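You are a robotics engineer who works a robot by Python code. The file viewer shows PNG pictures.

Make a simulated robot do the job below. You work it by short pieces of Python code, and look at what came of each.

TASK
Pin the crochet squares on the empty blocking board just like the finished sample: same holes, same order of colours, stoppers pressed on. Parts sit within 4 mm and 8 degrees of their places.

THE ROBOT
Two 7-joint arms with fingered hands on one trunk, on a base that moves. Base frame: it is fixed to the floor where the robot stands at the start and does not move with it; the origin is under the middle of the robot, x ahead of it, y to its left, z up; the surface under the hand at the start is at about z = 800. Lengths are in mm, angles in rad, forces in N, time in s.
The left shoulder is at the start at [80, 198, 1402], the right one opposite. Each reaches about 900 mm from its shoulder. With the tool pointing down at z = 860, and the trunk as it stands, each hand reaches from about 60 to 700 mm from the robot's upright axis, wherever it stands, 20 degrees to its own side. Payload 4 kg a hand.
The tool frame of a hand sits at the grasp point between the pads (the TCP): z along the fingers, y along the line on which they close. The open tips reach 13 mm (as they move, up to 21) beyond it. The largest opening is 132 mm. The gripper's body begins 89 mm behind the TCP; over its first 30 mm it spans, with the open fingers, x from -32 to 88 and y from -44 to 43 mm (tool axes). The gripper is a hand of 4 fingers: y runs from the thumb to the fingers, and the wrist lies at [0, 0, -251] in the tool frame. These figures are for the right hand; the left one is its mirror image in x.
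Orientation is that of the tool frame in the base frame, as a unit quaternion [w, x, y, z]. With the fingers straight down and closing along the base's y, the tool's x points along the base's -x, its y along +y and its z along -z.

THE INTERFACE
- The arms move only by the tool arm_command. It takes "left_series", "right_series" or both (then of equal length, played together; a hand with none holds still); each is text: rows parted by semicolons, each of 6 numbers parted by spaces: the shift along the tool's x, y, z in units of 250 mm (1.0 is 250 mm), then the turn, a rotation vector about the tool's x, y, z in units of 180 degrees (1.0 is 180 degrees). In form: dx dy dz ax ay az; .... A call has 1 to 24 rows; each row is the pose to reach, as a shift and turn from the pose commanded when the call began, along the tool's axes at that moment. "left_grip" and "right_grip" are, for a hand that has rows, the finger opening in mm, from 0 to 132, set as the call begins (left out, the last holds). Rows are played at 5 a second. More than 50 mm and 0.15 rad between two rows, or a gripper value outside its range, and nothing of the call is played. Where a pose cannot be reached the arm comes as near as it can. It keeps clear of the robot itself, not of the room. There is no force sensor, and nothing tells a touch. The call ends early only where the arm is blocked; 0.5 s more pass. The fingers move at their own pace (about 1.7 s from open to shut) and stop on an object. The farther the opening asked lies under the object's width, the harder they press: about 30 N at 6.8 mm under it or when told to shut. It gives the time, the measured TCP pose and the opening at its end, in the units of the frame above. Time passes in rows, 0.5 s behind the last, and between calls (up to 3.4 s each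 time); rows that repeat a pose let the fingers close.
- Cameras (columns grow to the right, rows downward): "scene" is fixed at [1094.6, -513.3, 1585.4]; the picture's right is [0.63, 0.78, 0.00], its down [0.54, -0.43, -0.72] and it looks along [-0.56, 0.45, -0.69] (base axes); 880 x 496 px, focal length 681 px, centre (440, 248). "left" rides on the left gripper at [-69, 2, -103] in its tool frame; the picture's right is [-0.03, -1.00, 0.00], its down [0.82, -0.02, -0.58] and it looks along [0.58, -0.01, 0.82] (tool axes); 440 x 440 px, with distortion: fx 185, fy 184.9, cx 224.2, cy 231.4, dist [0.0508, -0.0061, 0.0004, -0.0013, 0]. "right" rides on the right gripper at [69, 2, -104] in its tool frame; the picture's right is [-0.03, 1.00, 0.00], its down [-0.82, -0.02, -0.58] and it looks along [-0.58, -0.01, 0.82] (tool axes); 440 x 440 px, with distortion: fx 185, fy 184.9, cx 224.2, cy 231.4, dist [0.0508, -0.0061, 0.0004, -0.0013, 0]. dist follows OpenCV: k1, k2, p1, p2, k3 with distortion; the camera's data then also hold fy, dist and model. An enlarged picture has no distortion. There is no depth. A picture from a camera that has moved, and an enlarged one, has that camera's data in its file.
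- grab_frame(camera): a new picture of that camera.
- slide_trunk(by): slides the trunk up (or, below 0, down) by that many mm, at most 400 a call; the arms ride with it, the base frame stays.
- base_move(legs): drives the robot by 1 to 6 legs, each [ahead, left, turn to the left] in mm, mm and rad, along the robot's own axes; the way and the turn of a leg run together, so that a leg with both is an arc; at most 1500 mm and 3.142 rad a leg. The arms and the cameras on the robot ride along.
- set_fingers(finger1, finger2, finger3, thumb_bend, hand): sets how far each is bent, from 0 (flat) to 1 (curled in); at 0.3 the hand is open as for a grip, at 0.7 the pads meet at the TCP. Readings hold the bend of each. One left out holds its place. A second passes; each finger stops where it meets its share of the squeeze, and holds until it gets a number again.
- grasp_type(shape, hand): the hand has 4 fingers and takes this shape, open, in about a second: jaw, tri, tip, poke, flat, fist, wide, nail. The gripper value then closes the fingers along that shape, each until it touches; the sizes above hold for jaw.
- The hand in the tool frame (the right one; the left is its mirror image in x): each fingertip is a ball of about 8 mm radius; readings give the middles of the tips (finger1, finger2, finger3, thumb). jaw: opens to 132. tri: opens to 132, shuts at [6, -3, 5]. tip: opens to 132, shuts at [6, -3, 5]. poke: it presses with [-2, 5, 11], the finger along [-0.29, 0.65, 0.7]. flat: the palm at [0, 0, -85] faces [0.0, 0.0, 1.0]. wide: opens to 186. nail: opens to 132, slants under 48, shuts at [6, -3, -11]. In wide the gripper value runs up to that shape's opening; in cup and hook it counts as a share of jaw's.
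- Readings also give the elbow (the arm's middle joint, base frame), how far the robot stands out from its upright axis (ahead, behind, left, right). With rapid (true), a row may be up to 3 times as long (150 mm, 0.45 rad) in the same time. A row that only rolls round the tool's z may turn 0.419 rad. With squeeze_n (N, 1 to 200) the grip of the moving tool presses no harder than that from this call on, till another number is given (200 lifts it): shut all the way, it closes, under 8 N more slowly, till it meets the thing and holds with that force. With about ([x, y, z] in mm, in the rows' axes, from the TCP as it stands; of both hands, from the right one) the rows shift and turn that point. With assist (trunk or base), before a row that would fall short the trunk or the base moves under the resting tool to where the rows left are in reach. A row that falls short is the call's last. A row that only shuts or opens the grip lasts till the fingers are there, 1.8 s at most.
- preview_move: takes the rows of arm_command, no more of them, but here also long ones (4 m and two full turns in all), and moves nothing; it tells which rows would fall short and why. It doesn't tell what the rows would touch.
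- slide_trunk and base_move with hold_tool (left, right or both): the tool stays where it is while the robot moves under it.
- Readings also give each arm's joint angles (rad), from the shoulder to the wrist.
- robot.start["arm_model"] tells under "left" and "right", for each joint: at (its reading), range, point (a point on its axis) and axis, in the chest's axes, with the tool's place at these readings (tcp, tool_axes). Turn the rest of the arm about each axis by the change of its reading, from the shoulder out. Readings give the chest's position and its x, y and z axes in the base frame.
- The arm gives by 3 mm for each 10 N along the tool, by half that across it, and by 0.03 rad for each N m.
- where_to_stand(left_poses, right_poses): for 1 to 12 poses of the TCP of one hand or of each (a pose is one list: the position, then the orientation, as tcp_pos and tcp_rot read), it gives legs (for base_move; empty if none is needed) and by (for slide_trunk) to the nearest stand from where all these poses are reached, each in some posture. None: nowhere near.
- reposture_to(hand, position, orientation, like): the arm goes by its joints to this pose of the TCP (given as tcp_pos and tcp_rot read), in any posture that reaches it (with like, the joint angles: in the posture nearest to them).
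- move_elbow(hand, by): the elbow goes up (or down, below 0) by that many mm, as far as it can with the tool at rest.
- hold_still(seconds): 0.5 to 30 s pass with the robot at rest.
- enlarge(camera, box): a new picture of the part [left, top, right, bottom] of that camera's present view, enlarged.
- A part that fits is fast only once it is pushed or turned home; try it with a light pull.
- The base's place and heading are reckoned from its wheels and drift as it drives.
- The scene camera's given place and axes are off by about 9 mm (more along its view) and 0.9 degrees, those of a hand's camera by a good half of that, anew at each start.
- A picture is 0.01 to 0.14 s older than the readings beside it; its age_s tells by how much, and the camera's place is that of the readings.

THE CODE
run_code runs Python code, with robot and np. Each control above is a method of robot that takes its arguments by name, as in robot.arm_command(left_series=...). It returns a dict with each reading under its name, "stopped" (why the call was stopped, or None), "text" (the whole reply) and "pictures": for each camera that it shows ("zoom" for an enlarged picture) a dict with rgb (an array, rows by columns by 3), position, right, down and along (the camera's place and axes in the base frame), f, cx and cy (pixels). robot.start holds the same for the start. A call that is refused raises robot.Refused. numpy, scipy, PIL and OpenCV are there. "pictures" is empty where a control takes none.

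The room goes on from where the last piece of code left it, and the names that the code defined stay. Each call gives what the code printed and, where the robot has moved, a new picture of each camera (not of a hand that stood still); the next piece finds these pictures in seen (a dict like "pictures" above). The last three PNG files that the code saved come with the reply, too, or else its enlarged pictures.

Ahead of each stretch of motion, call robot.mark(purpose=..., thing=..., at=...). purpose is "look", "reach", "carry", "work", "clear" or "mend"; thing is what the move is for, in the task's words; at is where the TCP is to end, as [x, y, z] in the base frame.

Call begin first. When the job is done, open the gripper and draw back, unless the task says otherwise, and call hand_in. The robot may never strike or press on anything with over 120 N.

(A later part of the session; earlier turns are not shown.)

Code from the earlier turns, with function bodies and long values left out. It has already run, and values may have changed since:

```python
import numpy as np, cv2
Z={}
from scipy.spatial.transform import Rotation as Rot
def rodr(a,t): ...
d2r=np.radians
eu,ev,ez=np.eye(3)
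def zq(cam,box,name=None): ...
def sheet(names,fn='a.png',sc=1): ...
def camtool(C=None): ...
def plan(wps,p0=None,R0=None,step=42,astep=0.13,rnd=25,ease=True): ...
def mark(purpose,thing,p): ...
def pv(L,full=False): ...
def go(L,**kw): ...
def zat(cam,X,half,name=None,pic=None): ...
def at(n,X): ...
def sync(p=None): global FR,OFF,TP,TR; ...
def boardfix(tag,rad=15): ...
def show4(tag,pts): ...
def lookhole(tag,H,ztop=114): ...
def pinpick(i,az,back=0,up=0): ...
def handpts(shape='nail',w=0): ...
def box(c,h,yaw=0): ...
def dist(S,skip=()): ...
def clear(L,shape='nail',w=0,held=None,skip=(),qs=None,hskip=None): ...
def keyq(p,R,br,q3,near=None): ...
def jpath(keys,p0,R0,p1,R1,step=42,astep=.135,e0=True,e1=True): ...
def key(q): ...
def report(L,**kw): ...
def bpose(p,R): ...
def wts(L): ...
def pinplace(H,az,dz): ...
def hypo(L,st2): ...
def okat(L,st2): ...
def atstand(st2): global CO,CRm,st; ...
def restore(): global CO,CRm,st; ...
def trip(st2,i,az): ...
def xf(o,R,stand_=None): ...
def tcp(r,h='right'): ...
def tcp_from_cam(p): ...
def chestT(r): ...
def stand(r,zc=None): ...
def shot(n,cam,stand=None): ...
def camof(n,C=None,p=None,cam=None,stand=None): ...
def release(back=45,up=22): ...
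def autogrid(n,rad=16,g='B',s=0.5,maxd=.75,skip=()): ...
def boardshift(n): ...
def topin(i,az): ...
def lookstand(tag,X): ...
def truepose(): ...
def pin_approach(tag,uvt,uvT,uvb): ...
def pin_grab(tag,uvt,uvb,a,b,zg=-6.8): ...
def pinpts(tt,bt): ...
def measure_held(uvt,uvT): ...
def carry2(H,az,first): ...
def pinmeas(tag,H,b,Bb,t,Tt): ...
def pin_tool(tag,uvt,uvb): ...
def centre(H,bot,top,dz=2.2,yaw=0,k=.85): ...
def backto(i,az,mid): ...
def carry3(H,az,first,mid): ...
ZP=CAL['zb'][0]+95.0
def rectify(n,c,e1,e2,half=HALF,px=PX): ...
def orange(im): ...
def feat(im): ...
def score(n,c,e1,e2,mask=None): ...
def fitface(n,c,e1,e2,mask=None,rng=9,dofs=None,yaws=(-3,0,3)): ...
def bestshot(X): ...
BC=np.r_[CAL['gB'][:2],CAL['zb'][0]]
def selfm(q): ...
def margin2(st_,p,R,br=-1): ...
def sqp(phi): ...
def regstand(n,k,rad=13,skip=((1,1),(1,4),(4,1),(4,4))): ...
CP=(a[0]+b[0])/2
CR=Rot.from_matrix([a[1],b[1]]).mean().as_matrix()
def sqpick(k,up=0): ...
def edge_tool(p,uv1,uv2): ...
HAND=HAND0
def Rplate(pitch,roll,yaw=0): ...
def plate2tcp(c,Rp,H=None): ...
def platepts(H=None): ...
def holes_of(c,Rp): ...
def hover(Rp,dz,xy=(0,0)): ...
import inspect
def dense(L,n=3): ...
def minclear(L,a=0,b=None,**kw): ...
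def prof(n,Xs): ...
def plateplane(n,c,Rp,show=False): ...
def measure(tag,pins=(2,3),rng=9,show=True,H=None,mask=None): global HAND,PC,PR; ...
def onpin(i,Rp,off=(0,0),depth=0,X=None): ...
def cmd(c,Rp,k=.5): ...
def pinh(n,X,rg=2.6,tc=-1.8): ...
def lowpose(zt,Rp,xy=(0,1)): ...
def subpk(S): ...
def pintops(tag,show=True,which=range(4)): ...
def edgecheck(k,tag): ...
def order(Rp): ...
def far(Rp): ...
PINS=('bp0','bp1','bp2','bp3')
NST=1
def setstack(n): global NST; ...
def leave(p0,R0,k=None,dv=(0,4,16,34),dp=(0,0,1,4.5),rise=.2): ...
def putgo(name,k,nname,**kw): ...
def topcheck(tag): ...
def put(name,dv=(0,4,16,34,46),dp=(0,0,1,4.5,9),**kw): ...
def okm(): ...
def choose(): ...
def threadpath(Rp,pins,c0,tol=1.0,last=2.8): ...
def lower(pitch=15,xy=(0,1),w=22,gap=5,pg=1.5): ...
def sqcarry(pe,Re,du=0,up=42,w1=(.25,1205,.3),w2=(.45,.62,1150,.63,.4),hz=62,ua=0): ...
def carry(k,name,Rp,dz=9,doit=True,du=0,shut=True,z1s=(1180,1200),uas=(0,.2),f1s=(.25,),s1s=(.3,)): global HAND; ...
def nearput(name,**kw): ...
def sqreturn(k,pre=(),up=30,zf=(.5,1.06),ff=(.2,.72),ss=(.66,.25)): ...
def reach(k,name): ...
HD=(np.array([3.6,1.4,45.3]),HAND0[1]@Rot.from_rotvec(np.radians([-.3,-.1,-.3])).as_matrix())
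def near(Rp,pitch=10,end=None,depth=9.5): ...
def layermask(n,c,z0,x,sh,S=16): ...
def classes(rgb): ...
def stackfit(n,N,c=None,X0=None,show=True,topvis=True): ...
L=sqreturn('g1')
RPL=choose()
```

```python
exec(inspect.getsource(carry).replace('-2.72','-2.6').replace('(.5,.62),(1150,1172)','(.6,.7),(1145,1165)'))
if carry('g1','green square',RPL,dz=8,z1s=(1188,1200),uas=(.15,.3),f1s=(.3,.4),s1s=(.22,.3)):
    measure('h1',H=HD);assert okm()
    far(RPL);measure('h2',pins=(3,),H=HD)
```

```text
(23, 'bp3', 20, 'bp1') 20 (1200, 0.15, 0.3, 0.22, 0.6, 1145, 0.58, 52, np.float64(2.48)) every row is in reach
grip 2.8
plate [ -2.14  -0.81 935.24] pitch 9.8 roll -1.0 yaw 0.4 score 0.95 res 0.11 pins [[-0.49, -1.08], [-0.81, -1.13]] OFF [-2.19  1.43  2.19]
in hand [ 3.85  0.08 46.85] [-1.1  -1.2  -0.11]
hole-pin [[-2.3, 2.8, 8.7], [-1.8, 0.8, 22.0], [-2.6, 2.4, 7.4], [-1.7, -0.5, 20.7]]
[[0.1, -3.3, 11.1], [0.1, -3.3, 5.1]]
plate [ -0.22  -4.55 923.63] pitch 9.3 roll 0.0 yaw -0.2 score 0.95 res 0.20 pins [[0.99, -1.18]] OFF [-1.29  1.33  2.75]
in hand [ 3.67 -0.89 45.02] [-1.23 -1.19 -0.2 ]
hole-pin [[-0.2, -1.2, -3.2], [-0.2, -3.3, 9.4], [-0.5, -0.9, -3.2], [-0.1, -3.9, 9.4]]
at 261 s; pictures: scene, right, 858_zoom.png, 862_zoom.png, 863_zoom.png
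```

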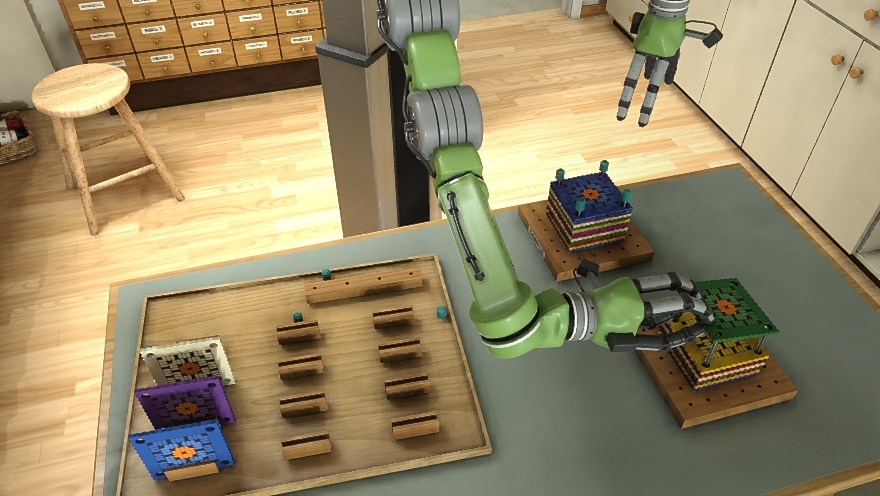

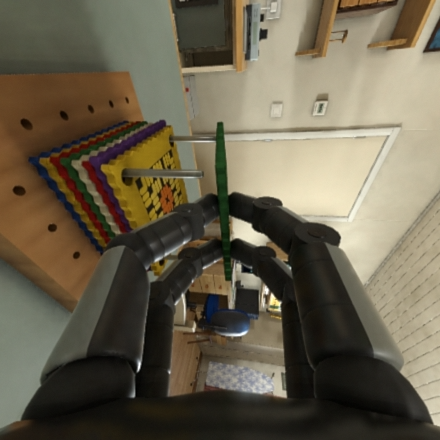

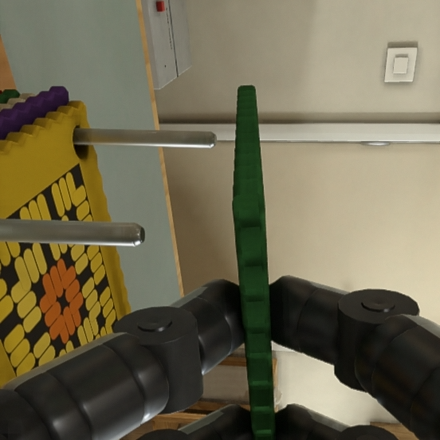

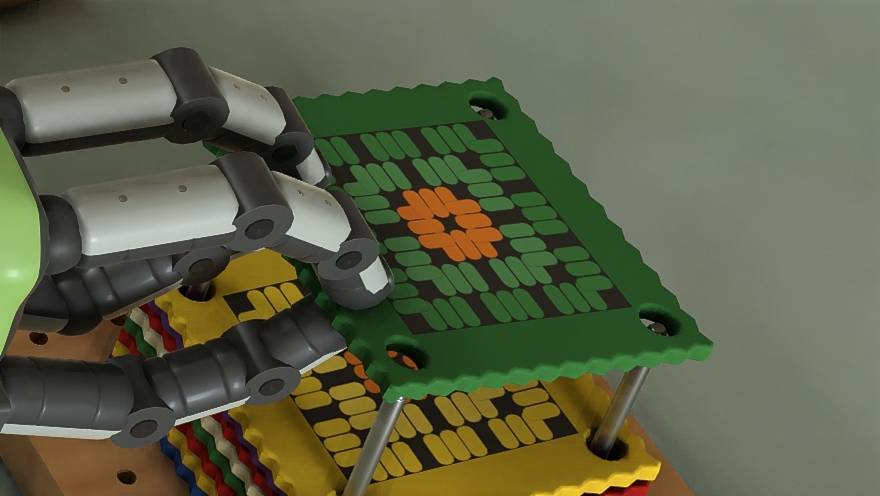

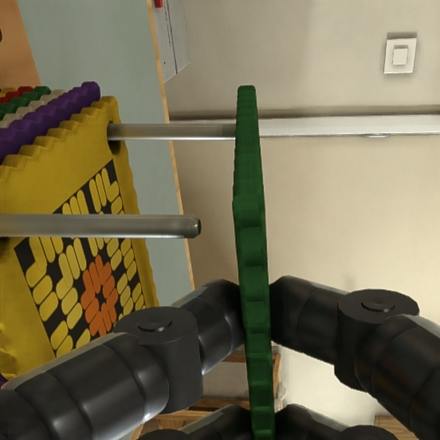

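```python
H0=HAND;near(RPL,pitch=11,end=(-.3,4.6));measure('h3',pins=(),H=HD);print(np.degrees(Rot.from_matrix(H0[1].T@HAND[1]).as_rotvec()))
zat('scene',BC+[20,-20,25],42,'sd');print(boardshift('sd'));print(stackfit('sd',8,show=False).T)
L1=lower(pitch=15,xy=(0,2.8),w=12,gap=1.5,pg=1);print(CP,L1[-1][0],minclear(L1,shape='jaw',w=6,skip=PINS))
```

```text
[[-0.2, -1.2, -1.1], [-0.2, -1.2, -7.1]] (5, 'mystack')
plate [ -1.58   6.07 903.48] pitch 10.8 roll -0.0 yaw -0.1 score 0.95 res 0.11 pins [] OFF [-0.76  1.37  0.19]
in hand [ 4.87 -0.04 45.39] [-1.07 -1.21 -0.25]
hole-pin [[-1.6, 9.2, -24.3], [-1.5, 7.4, -9.7], [-1.9, 9.4, -24.3], [-1.4, 6.7, -9.7]]
[ 0.16 -0.02 -0.05]
(12, array([ 0.18, -0.03,  0.  ]))
[[-1.   -0.75 -1.25 -0.75  0.5   0.75 -1.5   2.5 ]
 [-2.25 -1.75 -1.5  -1.   -1.25 -1.   -0.75 -0.75]
 [ 0.    0.    0.    0.    0.    0.   -0.25 -0.25]]
far edge over the stack 8.9
[759.24 423.78 911.02] [760.42 422.16 906.  ] (4, 'mystack')
at 262 s; pictures: scene, right, 868_zoom.png, 869_zoom.png, 870_zoom.png
```

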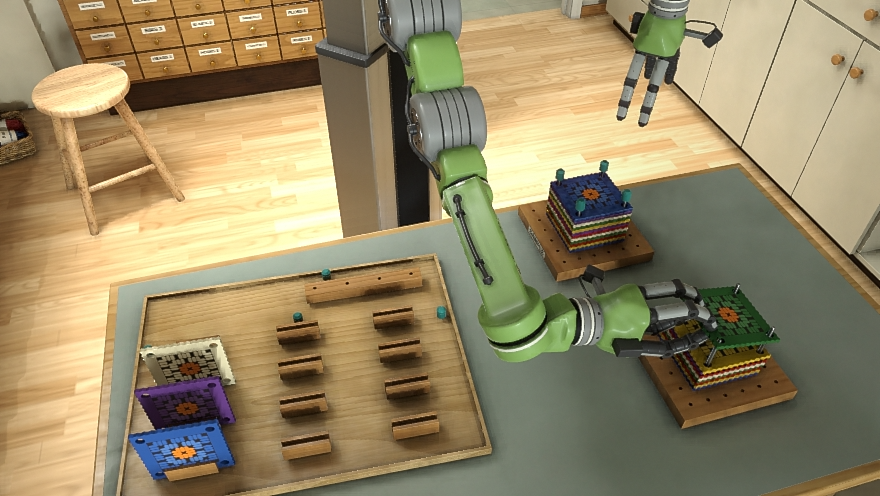

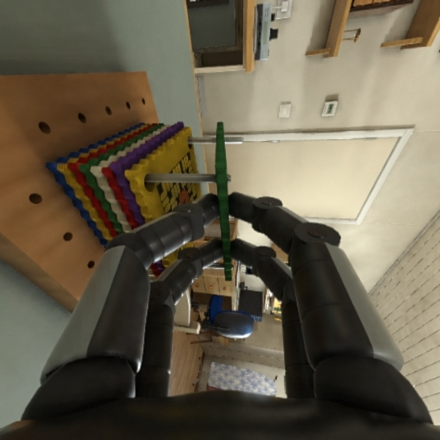

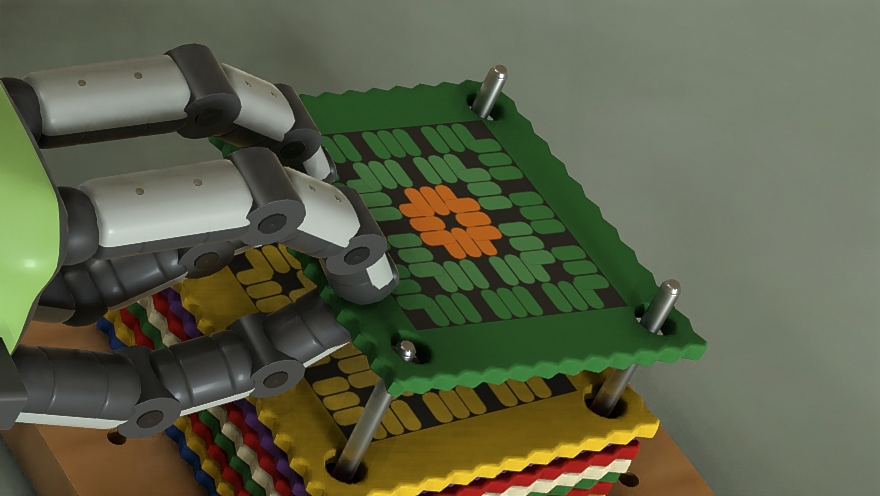

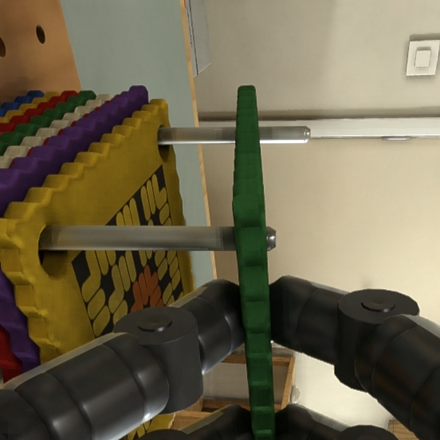

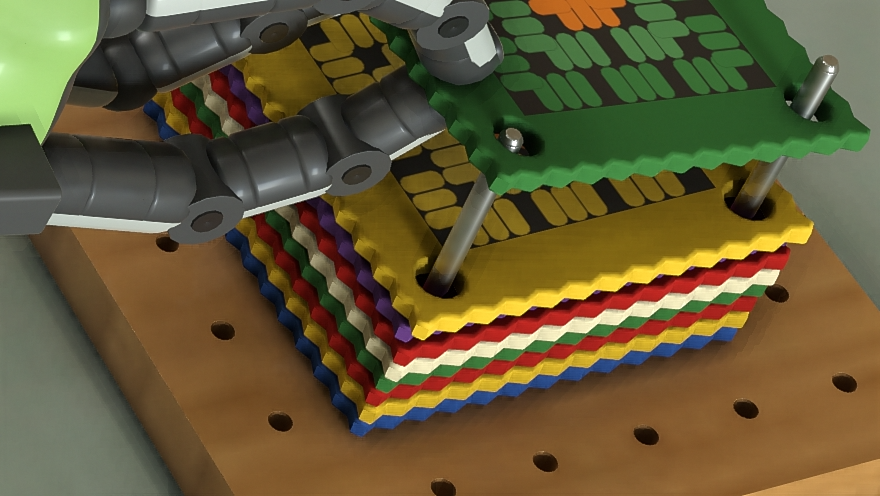

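```python
zq('right',[110,160,230,280],'fg');shot('fg','right')
zat('scene',TP+TR@[-18,-25,-15],41,'fgs')
def draw(n,chain,xs):
    im=(255*(Z[n]['rgb']/255.)**.55).astype(np.uint8).copy();o,R=camof(n)
    for sx in xs:
        for y,z,rr in chain:
            X=TP+TR@[sx,-y,z]
            if n=='fg':
                oo,RR=camtool();cc_=(np.array([sx,-y,z])-oo)@RR;uv=np.array([Z[n]['cx'],Z[n]['cy']])+Z[n]['f']*cc_[:2]/cc_[2];dd=cc_[2]
            else: uv=at(n,X);dd=((X-o)@R)[2]
            cv2.circle(im,(int(uv[0]),int(uv[1])),int(rr*Z[n]['f']/dd),(255,0,0),1)
    return im
ch=[(8+1,5,8),(21+1,-7,10),(43,-33,11)]
sheet([cv2.resize(draw('fg',ch,(18,-18)),None,fx=2,fy=2)],'a.png');sheet([draw('fgs',ch,(-18,18))],'b.png')
```

```text
at 262 s; pictures: a.png, b.png
```

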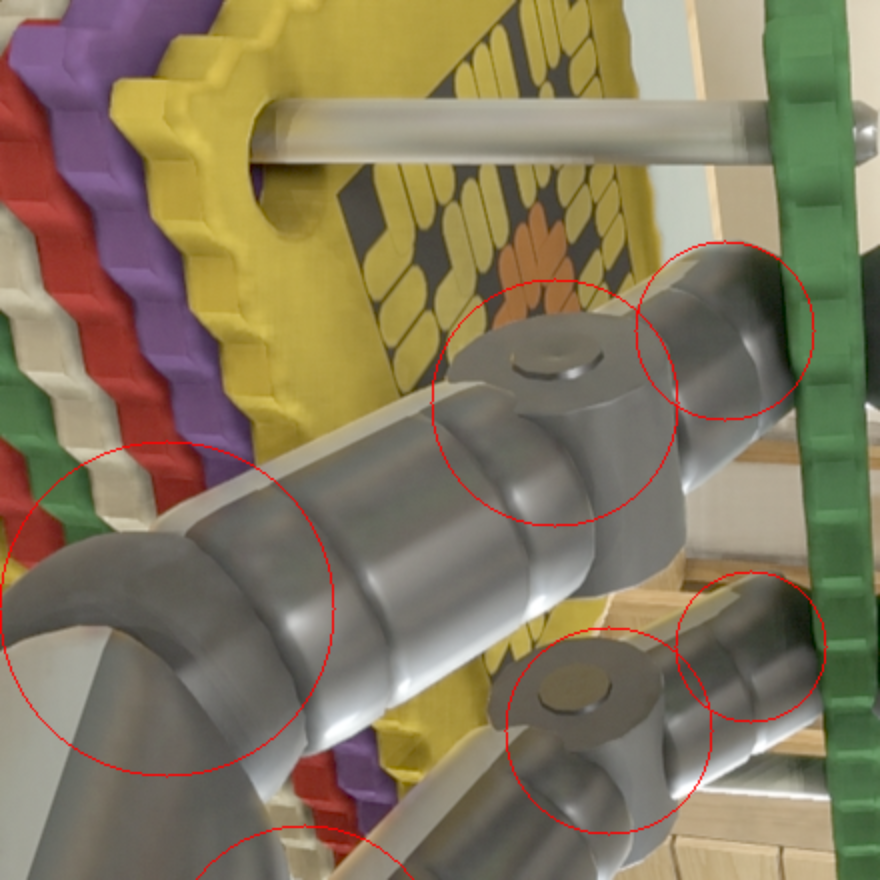

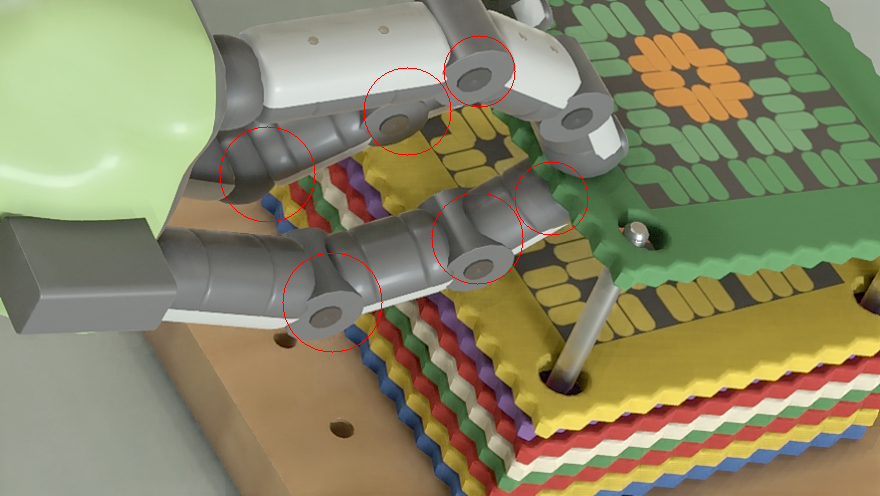

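```python
exec(inspect.getsource(handpts).replace("'jaw':[(8,5,8),(21,-7,10),(43,-33,11),(35,-85,12)]","'jaw':[(8,5,8),(21,-6.5,8.7),(42,-32,10),(35,-85,12)]"))
def put(name,pitch=15,xy=(0,2.8),w=11,zgap=31,dv=(0,4,16,34,46),dp=(0,0,0,3.5,8),dzs=(0,0,0,3,6)):
    Rp=Rplate(pitch,0);pl,Rl=lowpose(BC[2]+6*NST+zgap,Rp,xy);pl[2]-=.3*OFF[2]
    L1=plan([(pl,Rl)],step=7);c1=minclear(L1,shape='jaw',w=0,skip=PINS);edge=(pl+Rl@(HAND[0]+HAND[1]@[0,49,-3]))[2]-BC[2]-6*NST
    L=[(pl+[0,-d,z],rodr(eu,-d2r(a))@Rl) for d,a,z in zip(dv,dp,dzs)];c=clear(L,shape='jaw',w=w,skip=PINS)
    print('down to',pl,len(L1),c1,'far edge %.1f'%edge,c);assert c1[0]>=2 and min(x[0] for x in c)>=-1.5 and edge>1
    go(L1,quiet=True)
    mark('clear',name,L[-1][0]);go(L,grip=w,quiet=True);setstack(NST+1);topcheck('d1s');pintops('P1');print(stackfit('d1s',NST).T)
put('green square',xy=(.3,2.8),zgap=32)
```

```text
down to [760.72 422.16 902.5 ] 2 (4, 'mystack') far edge 5.3 [(0, 'mystack'), (2, 'mystack'), (9, 'mystack'), (23, 'mystack'), (35, 'mystack')]
top square 9 off [ 2.3 -1.5] yaw 0.3 score 0.90
pin tops [([-0.7, -0.1], 0.95), ([-0.2, -0.3], 0.95), ([-0.3, -0.3], 0.97), ([0.6, 2.0], 0.96)]
[[-1.   -0.75 -1.25 -0.75  0.5   0.75 -1.5   2.5   2.25]
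 [-2.25 -1.75 -1.25 -1.   -1.5  -1.25 -0.75 -0.75 -1.  ]
 [ 0.    0.   -0.25  0.    0.    0.   -0.25 -0.5   0.  ]]
at 265 s; pictures: scene, right, pins.png, fit.png
```

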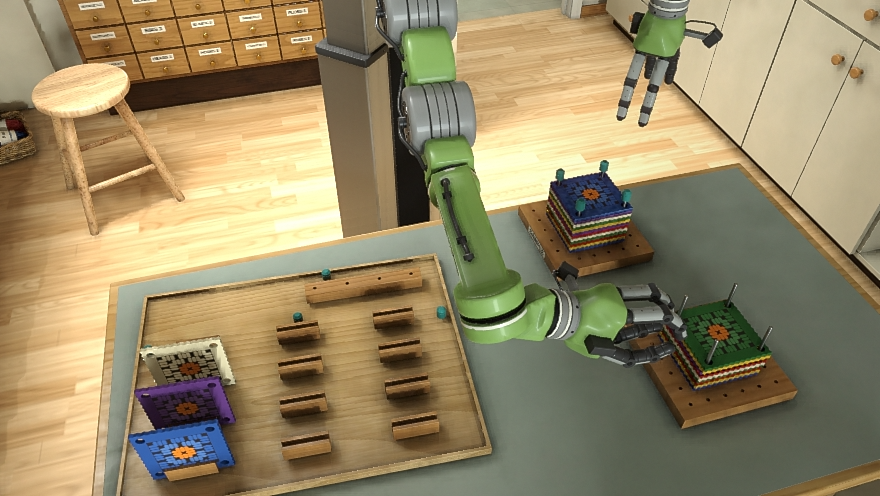

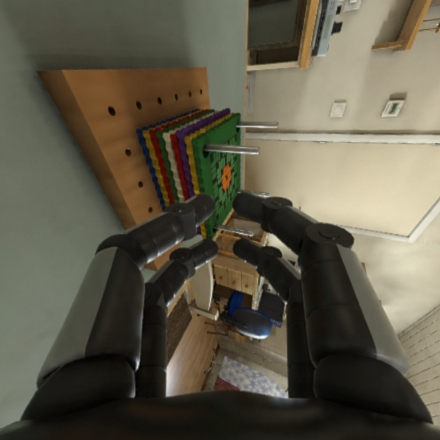

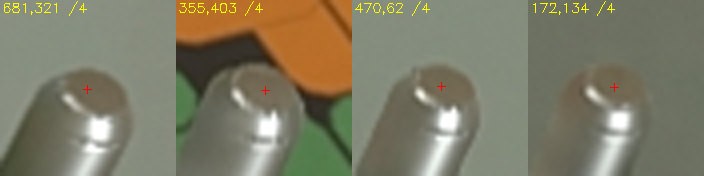

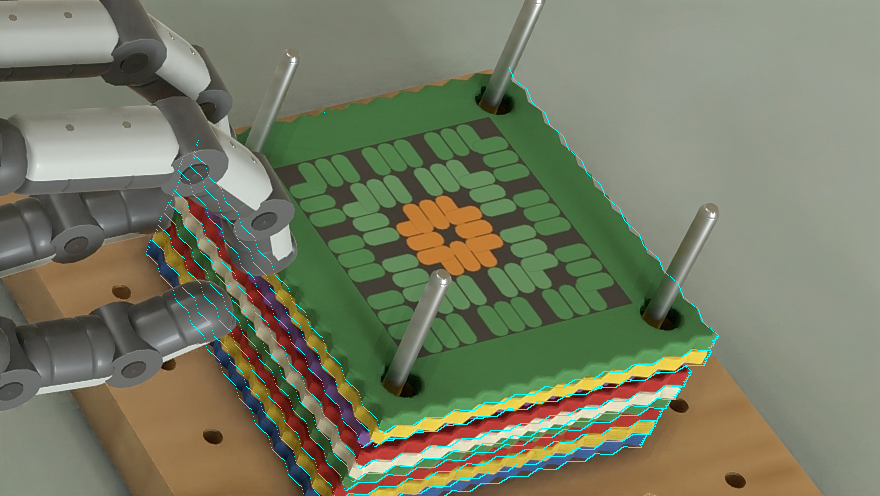

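```python
exec(inspect.getsource(reach).replace("go(L,rapid=True,quiet=True)","go(L,grip=22,rapid=True,quiet=True)"))
PO=np.array([2.6,.5,1.0])
x=reach('w1','white square')
```

```text
(26, 'p1') (15, 'w1') 19
square off the middle: at grip 0.6, tilt -0.1 -0.2 deg, res 0.23 tool y is [ 1.   -0.07  0.  ] OFF [-1.72 -0.36 -1.2 ]
at 270 s; pictures: scene, right, 884_zoom.png
```

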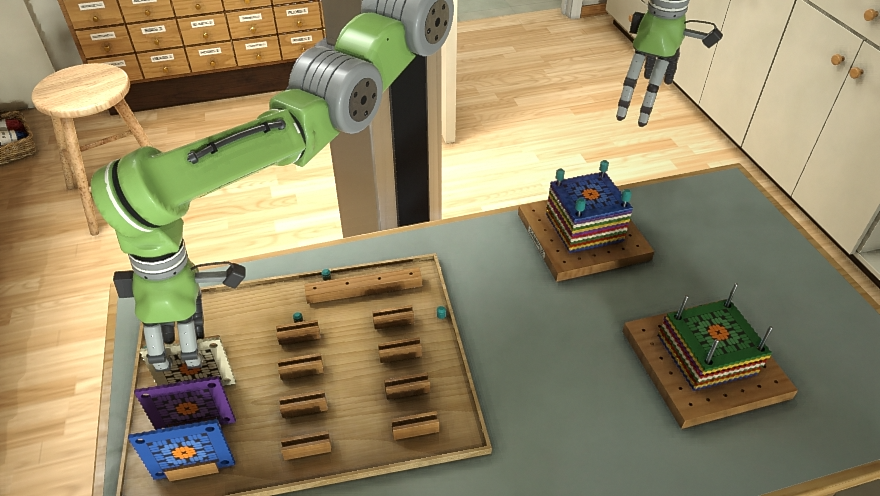

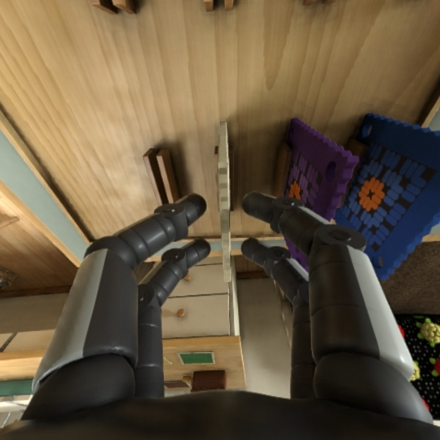

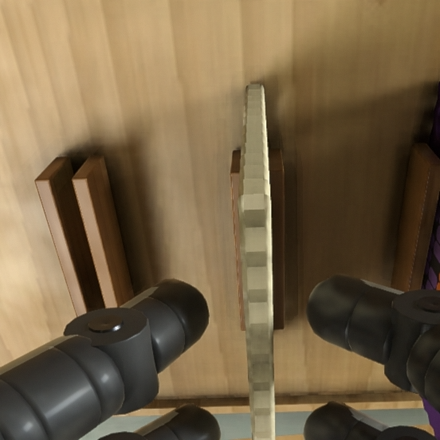

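```python
RPL=Rplate(10,0)
if carry('w1','white square',RPL,dz=8,z1s=(1190,1203),uas=(0,.12),f1s=(.25,.35),s1s=(.22,.3)):
    measure('h1',H=HD);assert okm();HS=[HAND[0]]
    far(RPL);measure('h2',pins=(3,),H=HD);HS.append(HAND[0])
```

```text
(21, 'bp3', 19, 'slotb2') 20 (1203, 0.12, 0.25, 0.3, 0.6, 1165, 0.58, 52, np.float64(2.52)) every row is in reach
grip 2.0
plate [ -2.75   0.56 937.45] pitch 9.8 roll -0.9 yaw 0.1 score 0.98 res 0.64 pins [[-0.72, -1.3], [-0.01, -1.35]] OFF [-1.61  2.19  1.14]
in hand [ 3.95  2.12 42.44] [ 0.08 -1.33 -0.25]
hole-pin [[-1.9, -0.5, 10.9], [-2.6, 0.9, 24.2], [-2.2, -0.2, 9.7], [-3.4, -1.4, 23.0]]
[[-0.8, 0.9, 11.7], [-0.8, 0.9, 5.7]]
plate [  0.92   1.46 923.9 ] pitch 9.9 roll 0.4 yaw 0.2 score 0.98 res 0.29 pins [[-0.9, -2.18]] OFF [1.57 0.87 1.2 ]
in hand [ 4.5   2.03 42.98] [ 0.09 -0.84 -0.06]
hole-pin [[1.5, 0.5, -3.6], [1.2, 1.9, 9.8], [1.1, 0.6, -3.0], [0.4, -0.6, 10.4]]
at 277 s; pictures: scene, right, 891_zoom.png, 895_zoom.png, 896_zoom.png
```

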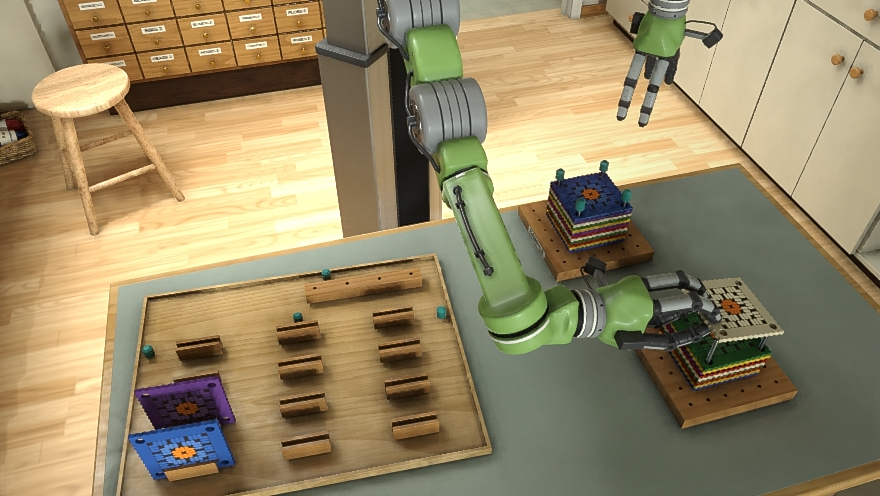

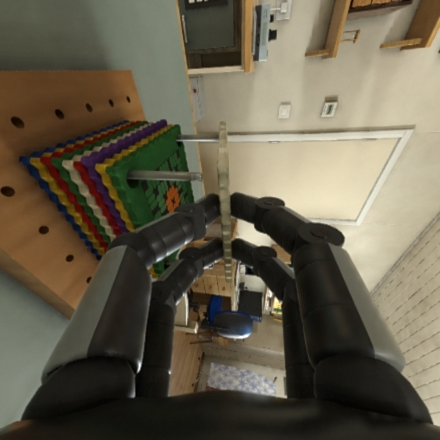

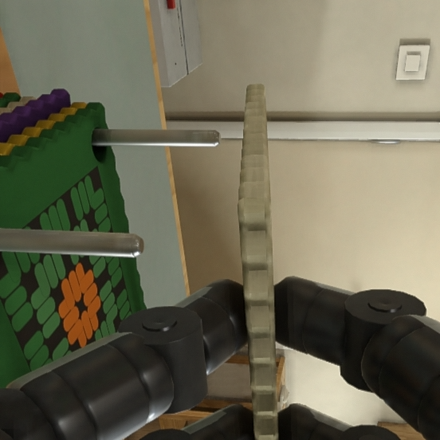

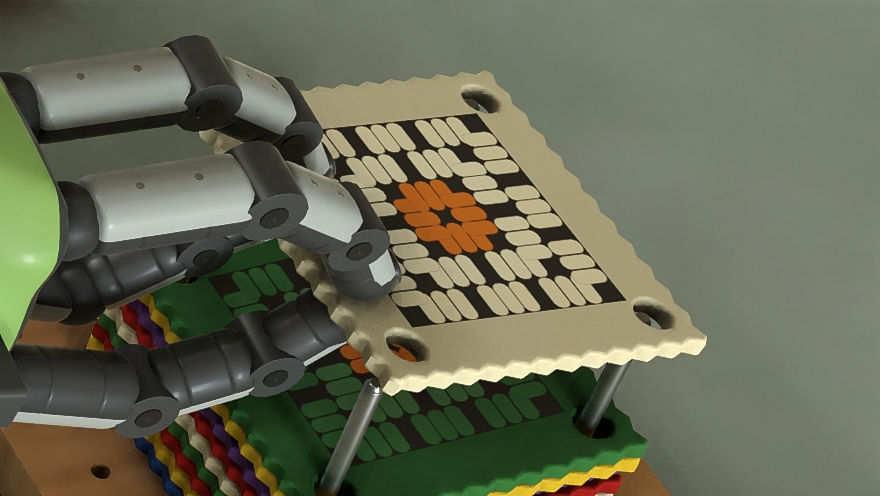

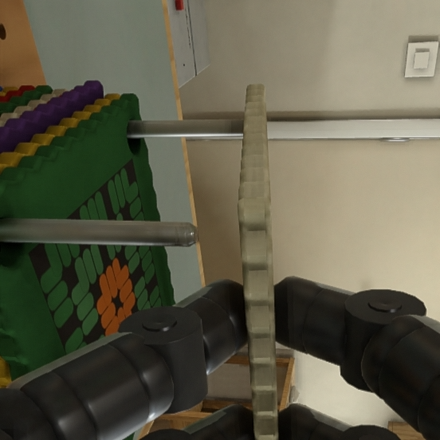

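```python
def nearlow(xy=(0,2.8),zgap=32,pitch=14.5,last=2.8):
    global HAND
    H0=HAND;C=threadpath(RPL,order(RPL)[2:],PC,last=last);L=[cmd(c,RPL,.4) for c in C]
    HAND=(np.mean(HS,0),HAND[1]);Rp=Rplate(pitch,0);pl,Rl=lowpose(BC[2]+6*NST+zgap,Rp,xy);pl[2]-=.3*OFF[2]
    L=[l for l in L if l[0][2]>pl[2]+1.5];L+=plan([(pl,Rl)],p0=L[-1][0],R0=L[-1][1],step=6,ease=False)
    c1=minclear(L,shape='jaw',w=0,skip=PINS);edge=(pl+Rl@(HAND[0]+HAND[1]@[0,49,-3]))[2]-BC[2]-6*NST
    print([p.round(1) for p,R in L],c1,'far edge %.1f'%edge);assert c1[0]>=1 and edge>1
    go(L,quiet=True);measure('h3',pins=(),H=HD);d=np.degrees(Rot.from_matrix(H0[1].T@HAND[1]).as_rotvec());print('change in hand',d);sheet(['h3s'],'thr.png')
    return np.abs(d).max()<.9 and (holes_of(PC,PR)[:,2]-ZP).max()<-3
def release(name,w=11,dv=(0,4,16,34,46),dp=(0,0,0,3.5,8),dzs=(0,0,0,3,6)):
    L=[(CP+[0,-d,z],rodr(eu,-d2r(a))@CR) for d,a,z in zip(dv,dp,dzs)];print(clear(L,shape='jaw',w=w,skip=PINS))
    mark('clear',name,L[-1][0]);go(L,grip=w,quiet=True);setstack(NST+1);topcheck('d1s');pintops('P1');print(stackfit('d1s',NST).T)
if nearlow(xy=(-.3,3.0),zgap=32.5) and abs(PC[0]-BC[0])<2.5 and 0.5<PC[1]-BC[1]<6: release('white square')
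```

```text
[array([759.7, 421.8, 920.8]), array([759.7, 421.8, 914.8]), array([759.3, 423.3, 911.8]), array([758.9, 424.8, 908.7])] (3, 'mystack') far edge 8.2
plate [ -2.17   5.91 897.57] pitch 14.3 roll 0.0 yaw 0.0 score 0.95 res 4.04 pins [] OFF [-0.48 -0.18 -1.13]
in hand [ 5.65  1.69 46.12] [ 0.16 -0.74  0.06]
hole-pin [[-1.4, 4.0, -32.6], [-2.0, 6.6, -13.3], [-1.8, 4.3, -32.5], [-2.8, 4.4, -13.2]]
change in hand [0.07 0.1  0.12]
[(0, 'mystack'), (1, 'mystack'), (8, 'mystack'), (21, 'mystack'), (33, 'mystack')]
top square 10 off [-0.9 -2.9] yaw 0.4 score 0.95
pin tops [([-0.7, -0.4], 0.96), ([-0.1, 0.0], 0.94), ([-0.4, -2.8], 0.97), ([-0.2, -0.3], 0.94)]
[[-1.   -0.75 -1.25 -0.75  0.5   0.75 -1.5   2.25  2.25 -1.  ]
 [-2.25 -1.75 -1.5  -1.   -1.5  -1.   -0.75 -0.5   0.25 -2.5 ]
 [ 0.    0.    0.    0.    0.    0.    0.    0.    0.    0.5 ]]
at 281 s; pictures: scene, right, thr.png, pins.png, fit.png
```

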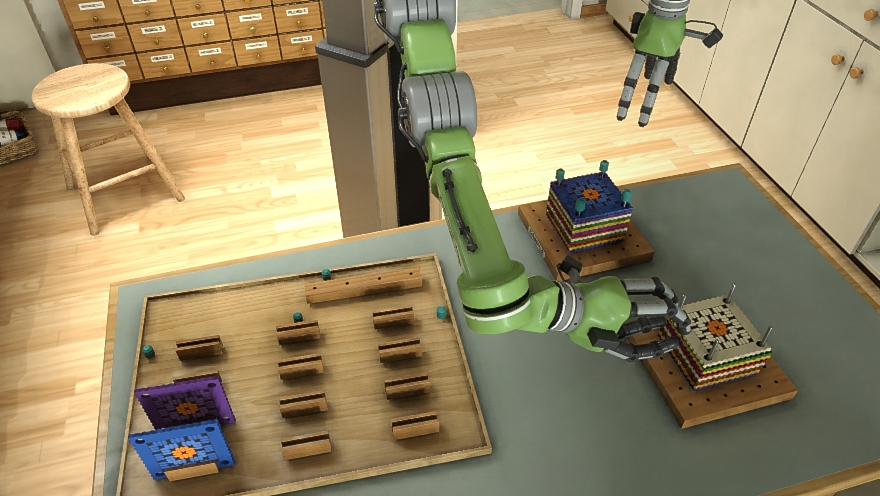

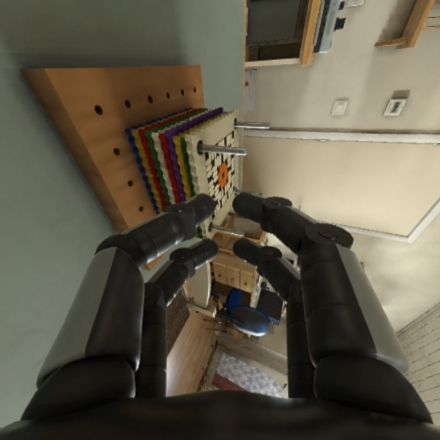

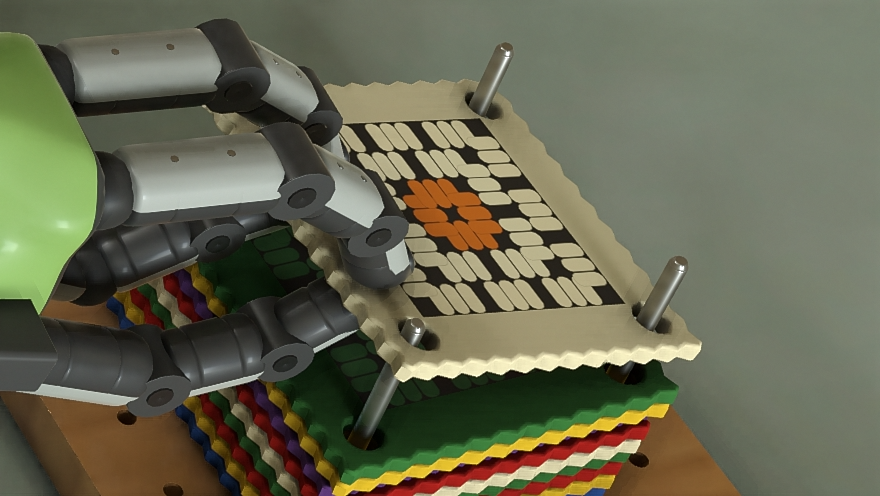

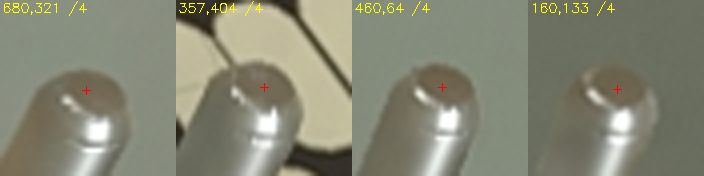

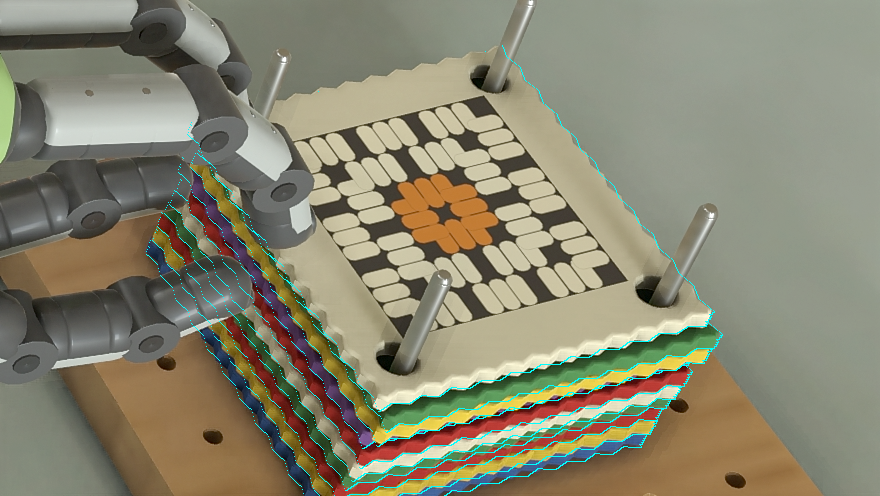

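```python
PO=np.array([2.6,.5,3.2])
x=reach('p1','purple square')
def depthcheck(n):
    # far and near corner of the camera-side edge, as rows of the picture (blue 1: 95/218, yellow 1: 82/198)
    g=Z[n]['rgb'];return cv2.resize(g[60:260,200:310],None,fx=3,fy=3)
sheet([depthcheck('e2'),depthcheck('h2r'),depthcheck('e3')],'a.png')
```

```text
(31, 'b1') (16, 'p1') 18
square off the middle: at grip -1.1, tilt 0.2 -0.1 deg, res 0.03 tool y is [ 1.   -0.07  0.  ] OFF [ 0.38 -0.7  -0.73]
at 286 s; pictures: scene, right, a.png
```

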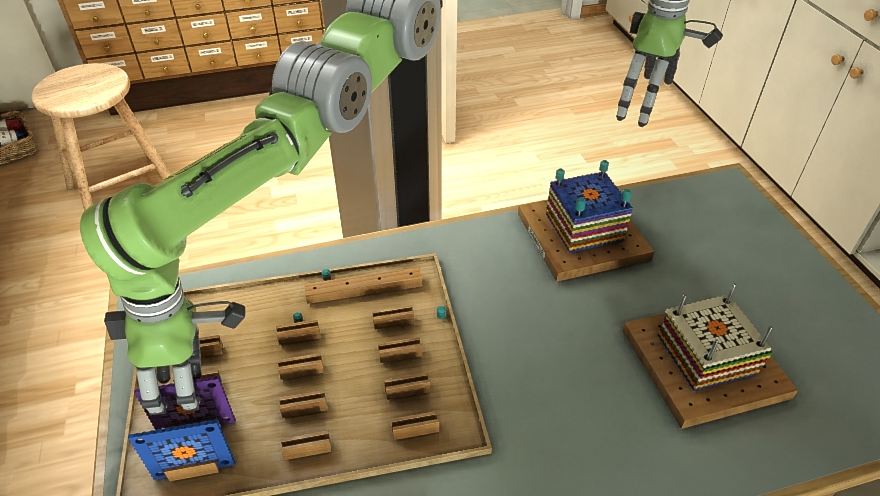

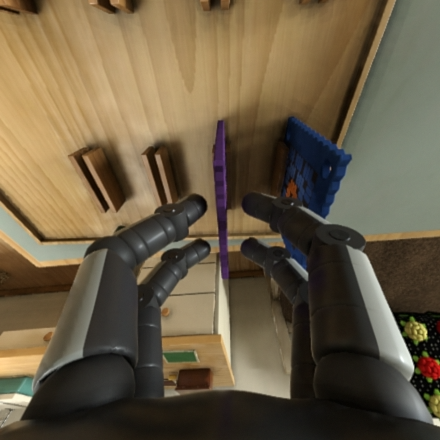

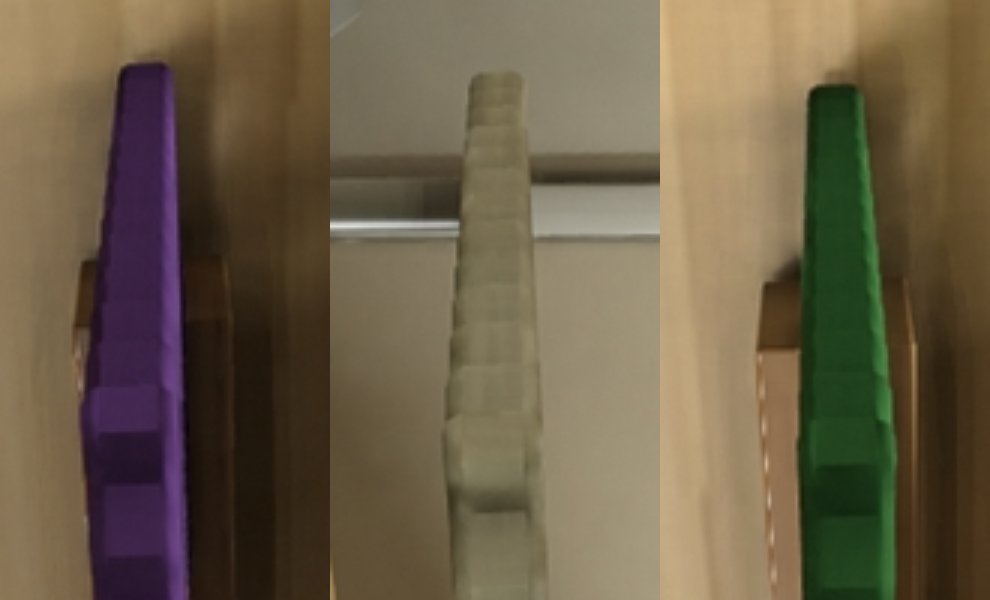

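```python
RPL=Rplate(11,0,.5);HD=(np.array([4.5,.8,46.3]),HD[1])
if carry('p1','purple square',RPL,dz=8,z1s=(1192,1205),uas=(0,.12),f1s=(.25,.35),s1s=(.22,.3)):
    measure('h1',H=HD);assert okm();HS=[HAND[0]]
    far(RPL);measure('h2',pins=(3,),H=HD);HS.append(HAND[0])
```

```text
(25, 'bp3', 19, 'bp1') 20 (1205, 0, 0.25, 0.3, 0.6, 1145, 0.58, 64, np.float64(2.38)) every row is in reach
grip 1.4
plate [ -0.1    1.76 937.6 ] pitch 11.4 roll 0.1 yaw -0.0 score 0.95 res 0.03 pins [[-0.2, 0.25], [-0.22, -0.68]] OFF [-0.15  2.    1.74]
in hand [ 4.07  0.37 45.55] [-0.96 -0.03 -0.82]
hole-pin [[0.7, 0.7, 9.3], [-0.1, 1.8, 24.8], [0.4, 3.2, 9.4], [0.1, 2.3, 24.9]]
[[-0.2, 0.0, 12.4], [-0.2, 0.0, 6.4]]
plate [  0.08   1.23 923.92] pitch 10.8 roll -0.1 yaw 0.5 score 0.95 res 0.05 pins [[-0.65, 0.45]] OFF [-1.07  2.16  0.29]
in hand [ 2.82  0.71 45.45] [-0.8  -0.1  -0.83]
hole-pin [[0.5, 0.6, -3.9], [0.4, 1.6, 10.8], [0.2, 2.5, -3.9], [0.6, 1.4, 10.7]]
at 293 s; pictures: scene, right, 918_zoom.png, 922_zoom.png, 923_zoom.png
```

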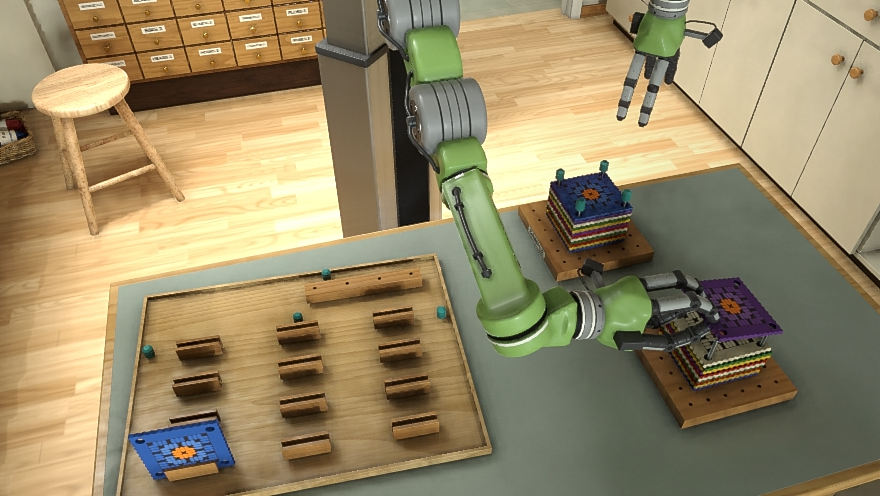

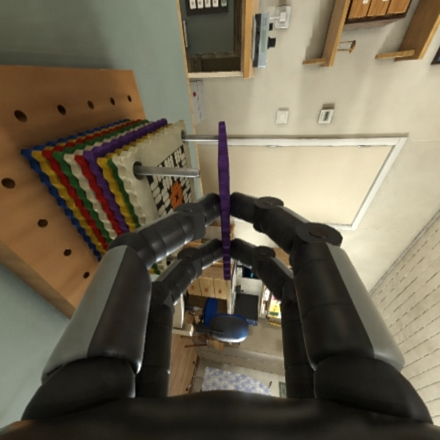

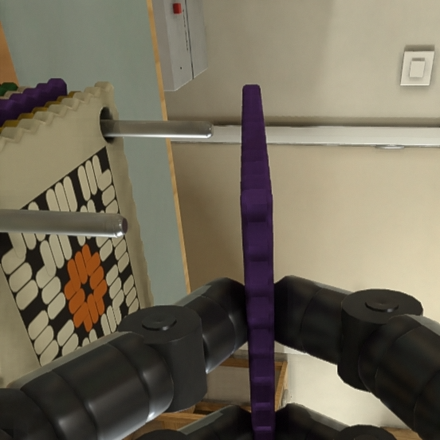

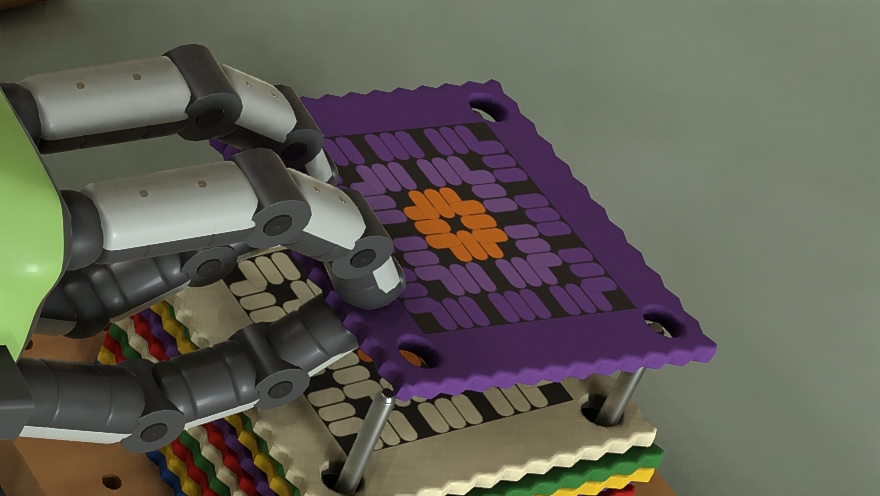

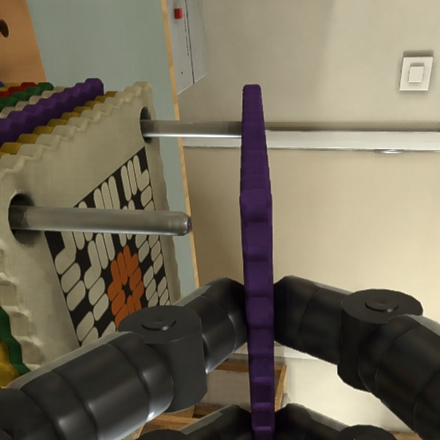

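```python
if nearlow(xy=(-.3,3.2),zgap=31,pitch=15) and abs(PC[0]-BC[0])<2.8 and 0.5<PC[1]-BC[1]<6.5: release('purple square')
```

```text
[array([759.1, 418.3, 922.3]), array([759.1, 418.3, 916.3]), array([759.3, 422.3, 913.5])] (3, 'mystack') far edge 4.6
plate [ -1.27   4.48 902.72] pitch 14.7 roll 0.3 yaw 0.2 score 0.94 res 0.04 pins [] OFF [-0.18  0.54  0.1 ]
in hand [ 4.71  0.5  46.78] [-0.76 -0.1  -0.63]
hole-pin [[-0.7, 2.9, -27.8], [-1.1, 5.1, -8.0], [-1.0, 5.1, -27.5], [-0.9, 5.2, -7.7]]
change in hand [0.04 0.   0.2 ]
[(-1, 'mystack'), (1, 'mystack'), (8, 'mystack'), (22, 'mystack'), (35, 'mystack')]
top square 11 off [ 0.2 -3.3] yaw -0.6 score 0.93
pin tops [([-0.9, -1.1], 0.96), ([-0.0, -0.9], 0.94), ([-0.4, -0.2], 0.97), ([0.0, -0.3], 0.94)]
[[-1.   -0.75 -1.25 -0.75  0.5   0.75 -1.5   2.5   2.25 -0.5   0.25]
 [-2.25 -1.75 -1.25 -1.   -1.5  -1.   -0.75 -0.75 -0.25 -0.25 -3.  ]
 [ 0.    0.   -0.25  0.    0.    0.    0.25 -0.25  0.    0.   -0.5 ]]
at 296 s; pictures: scene, right, thr.png, pins.png, fit.png
```

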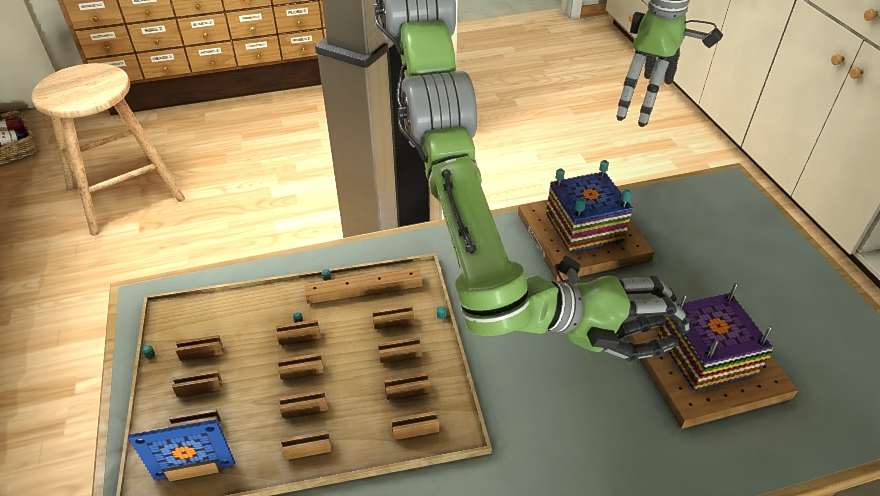

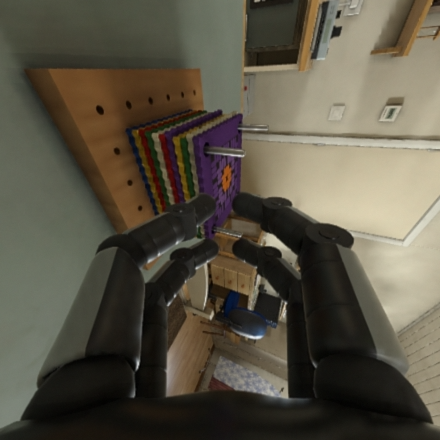

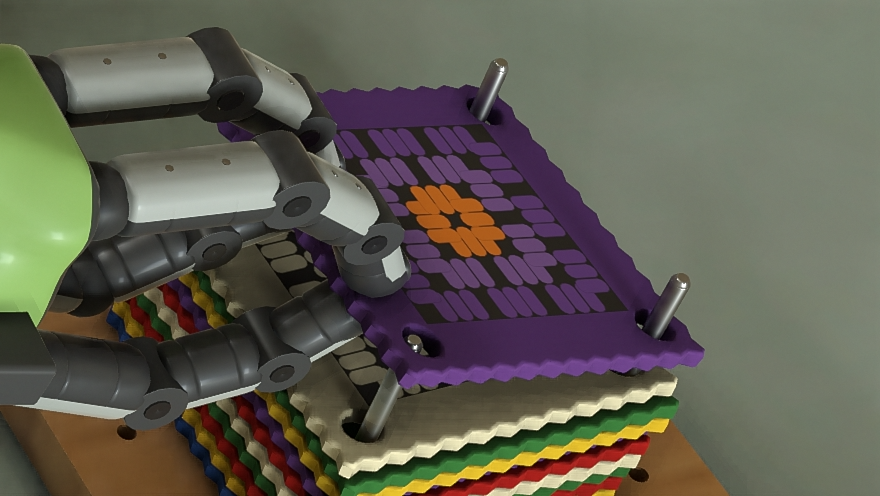

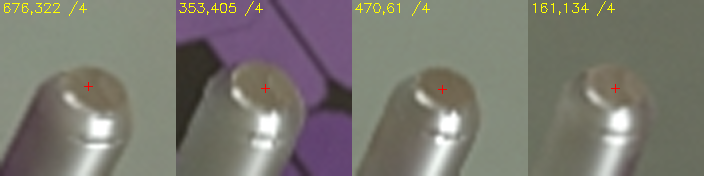

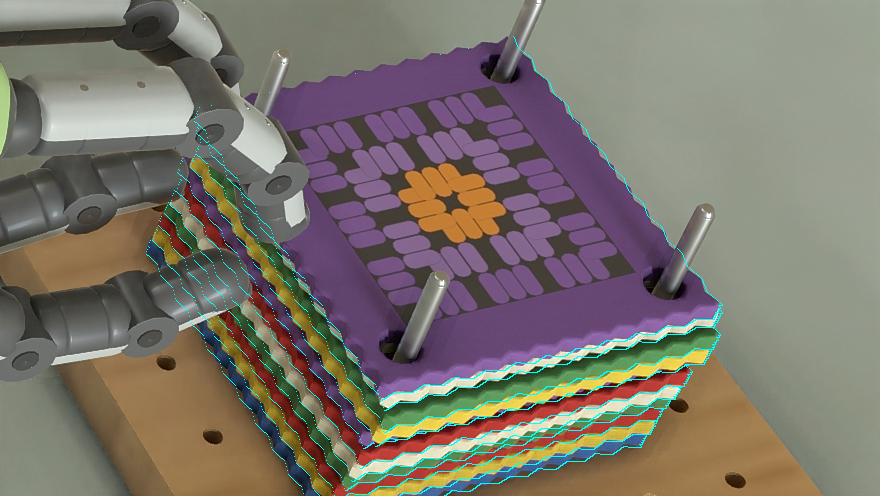

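```python
PO=np.array([2.0,1.0,4.0])
x=reach('b1','blue square')
sheet([depthcheck('e2'),depthcheck('h2r'),depthcheck('e3')],'a.png')
```

```text
(54, 'bp3') (19, 'b1') 19
square off the middle: at grip 0.6, tilt 0.1 0.2 deg, res 0.09 tool y is [ 1.   -0.07  0.  ] OFF [-0.52 -0.31  0.41]
at 300 s; pictures: scene, right, a.png
```

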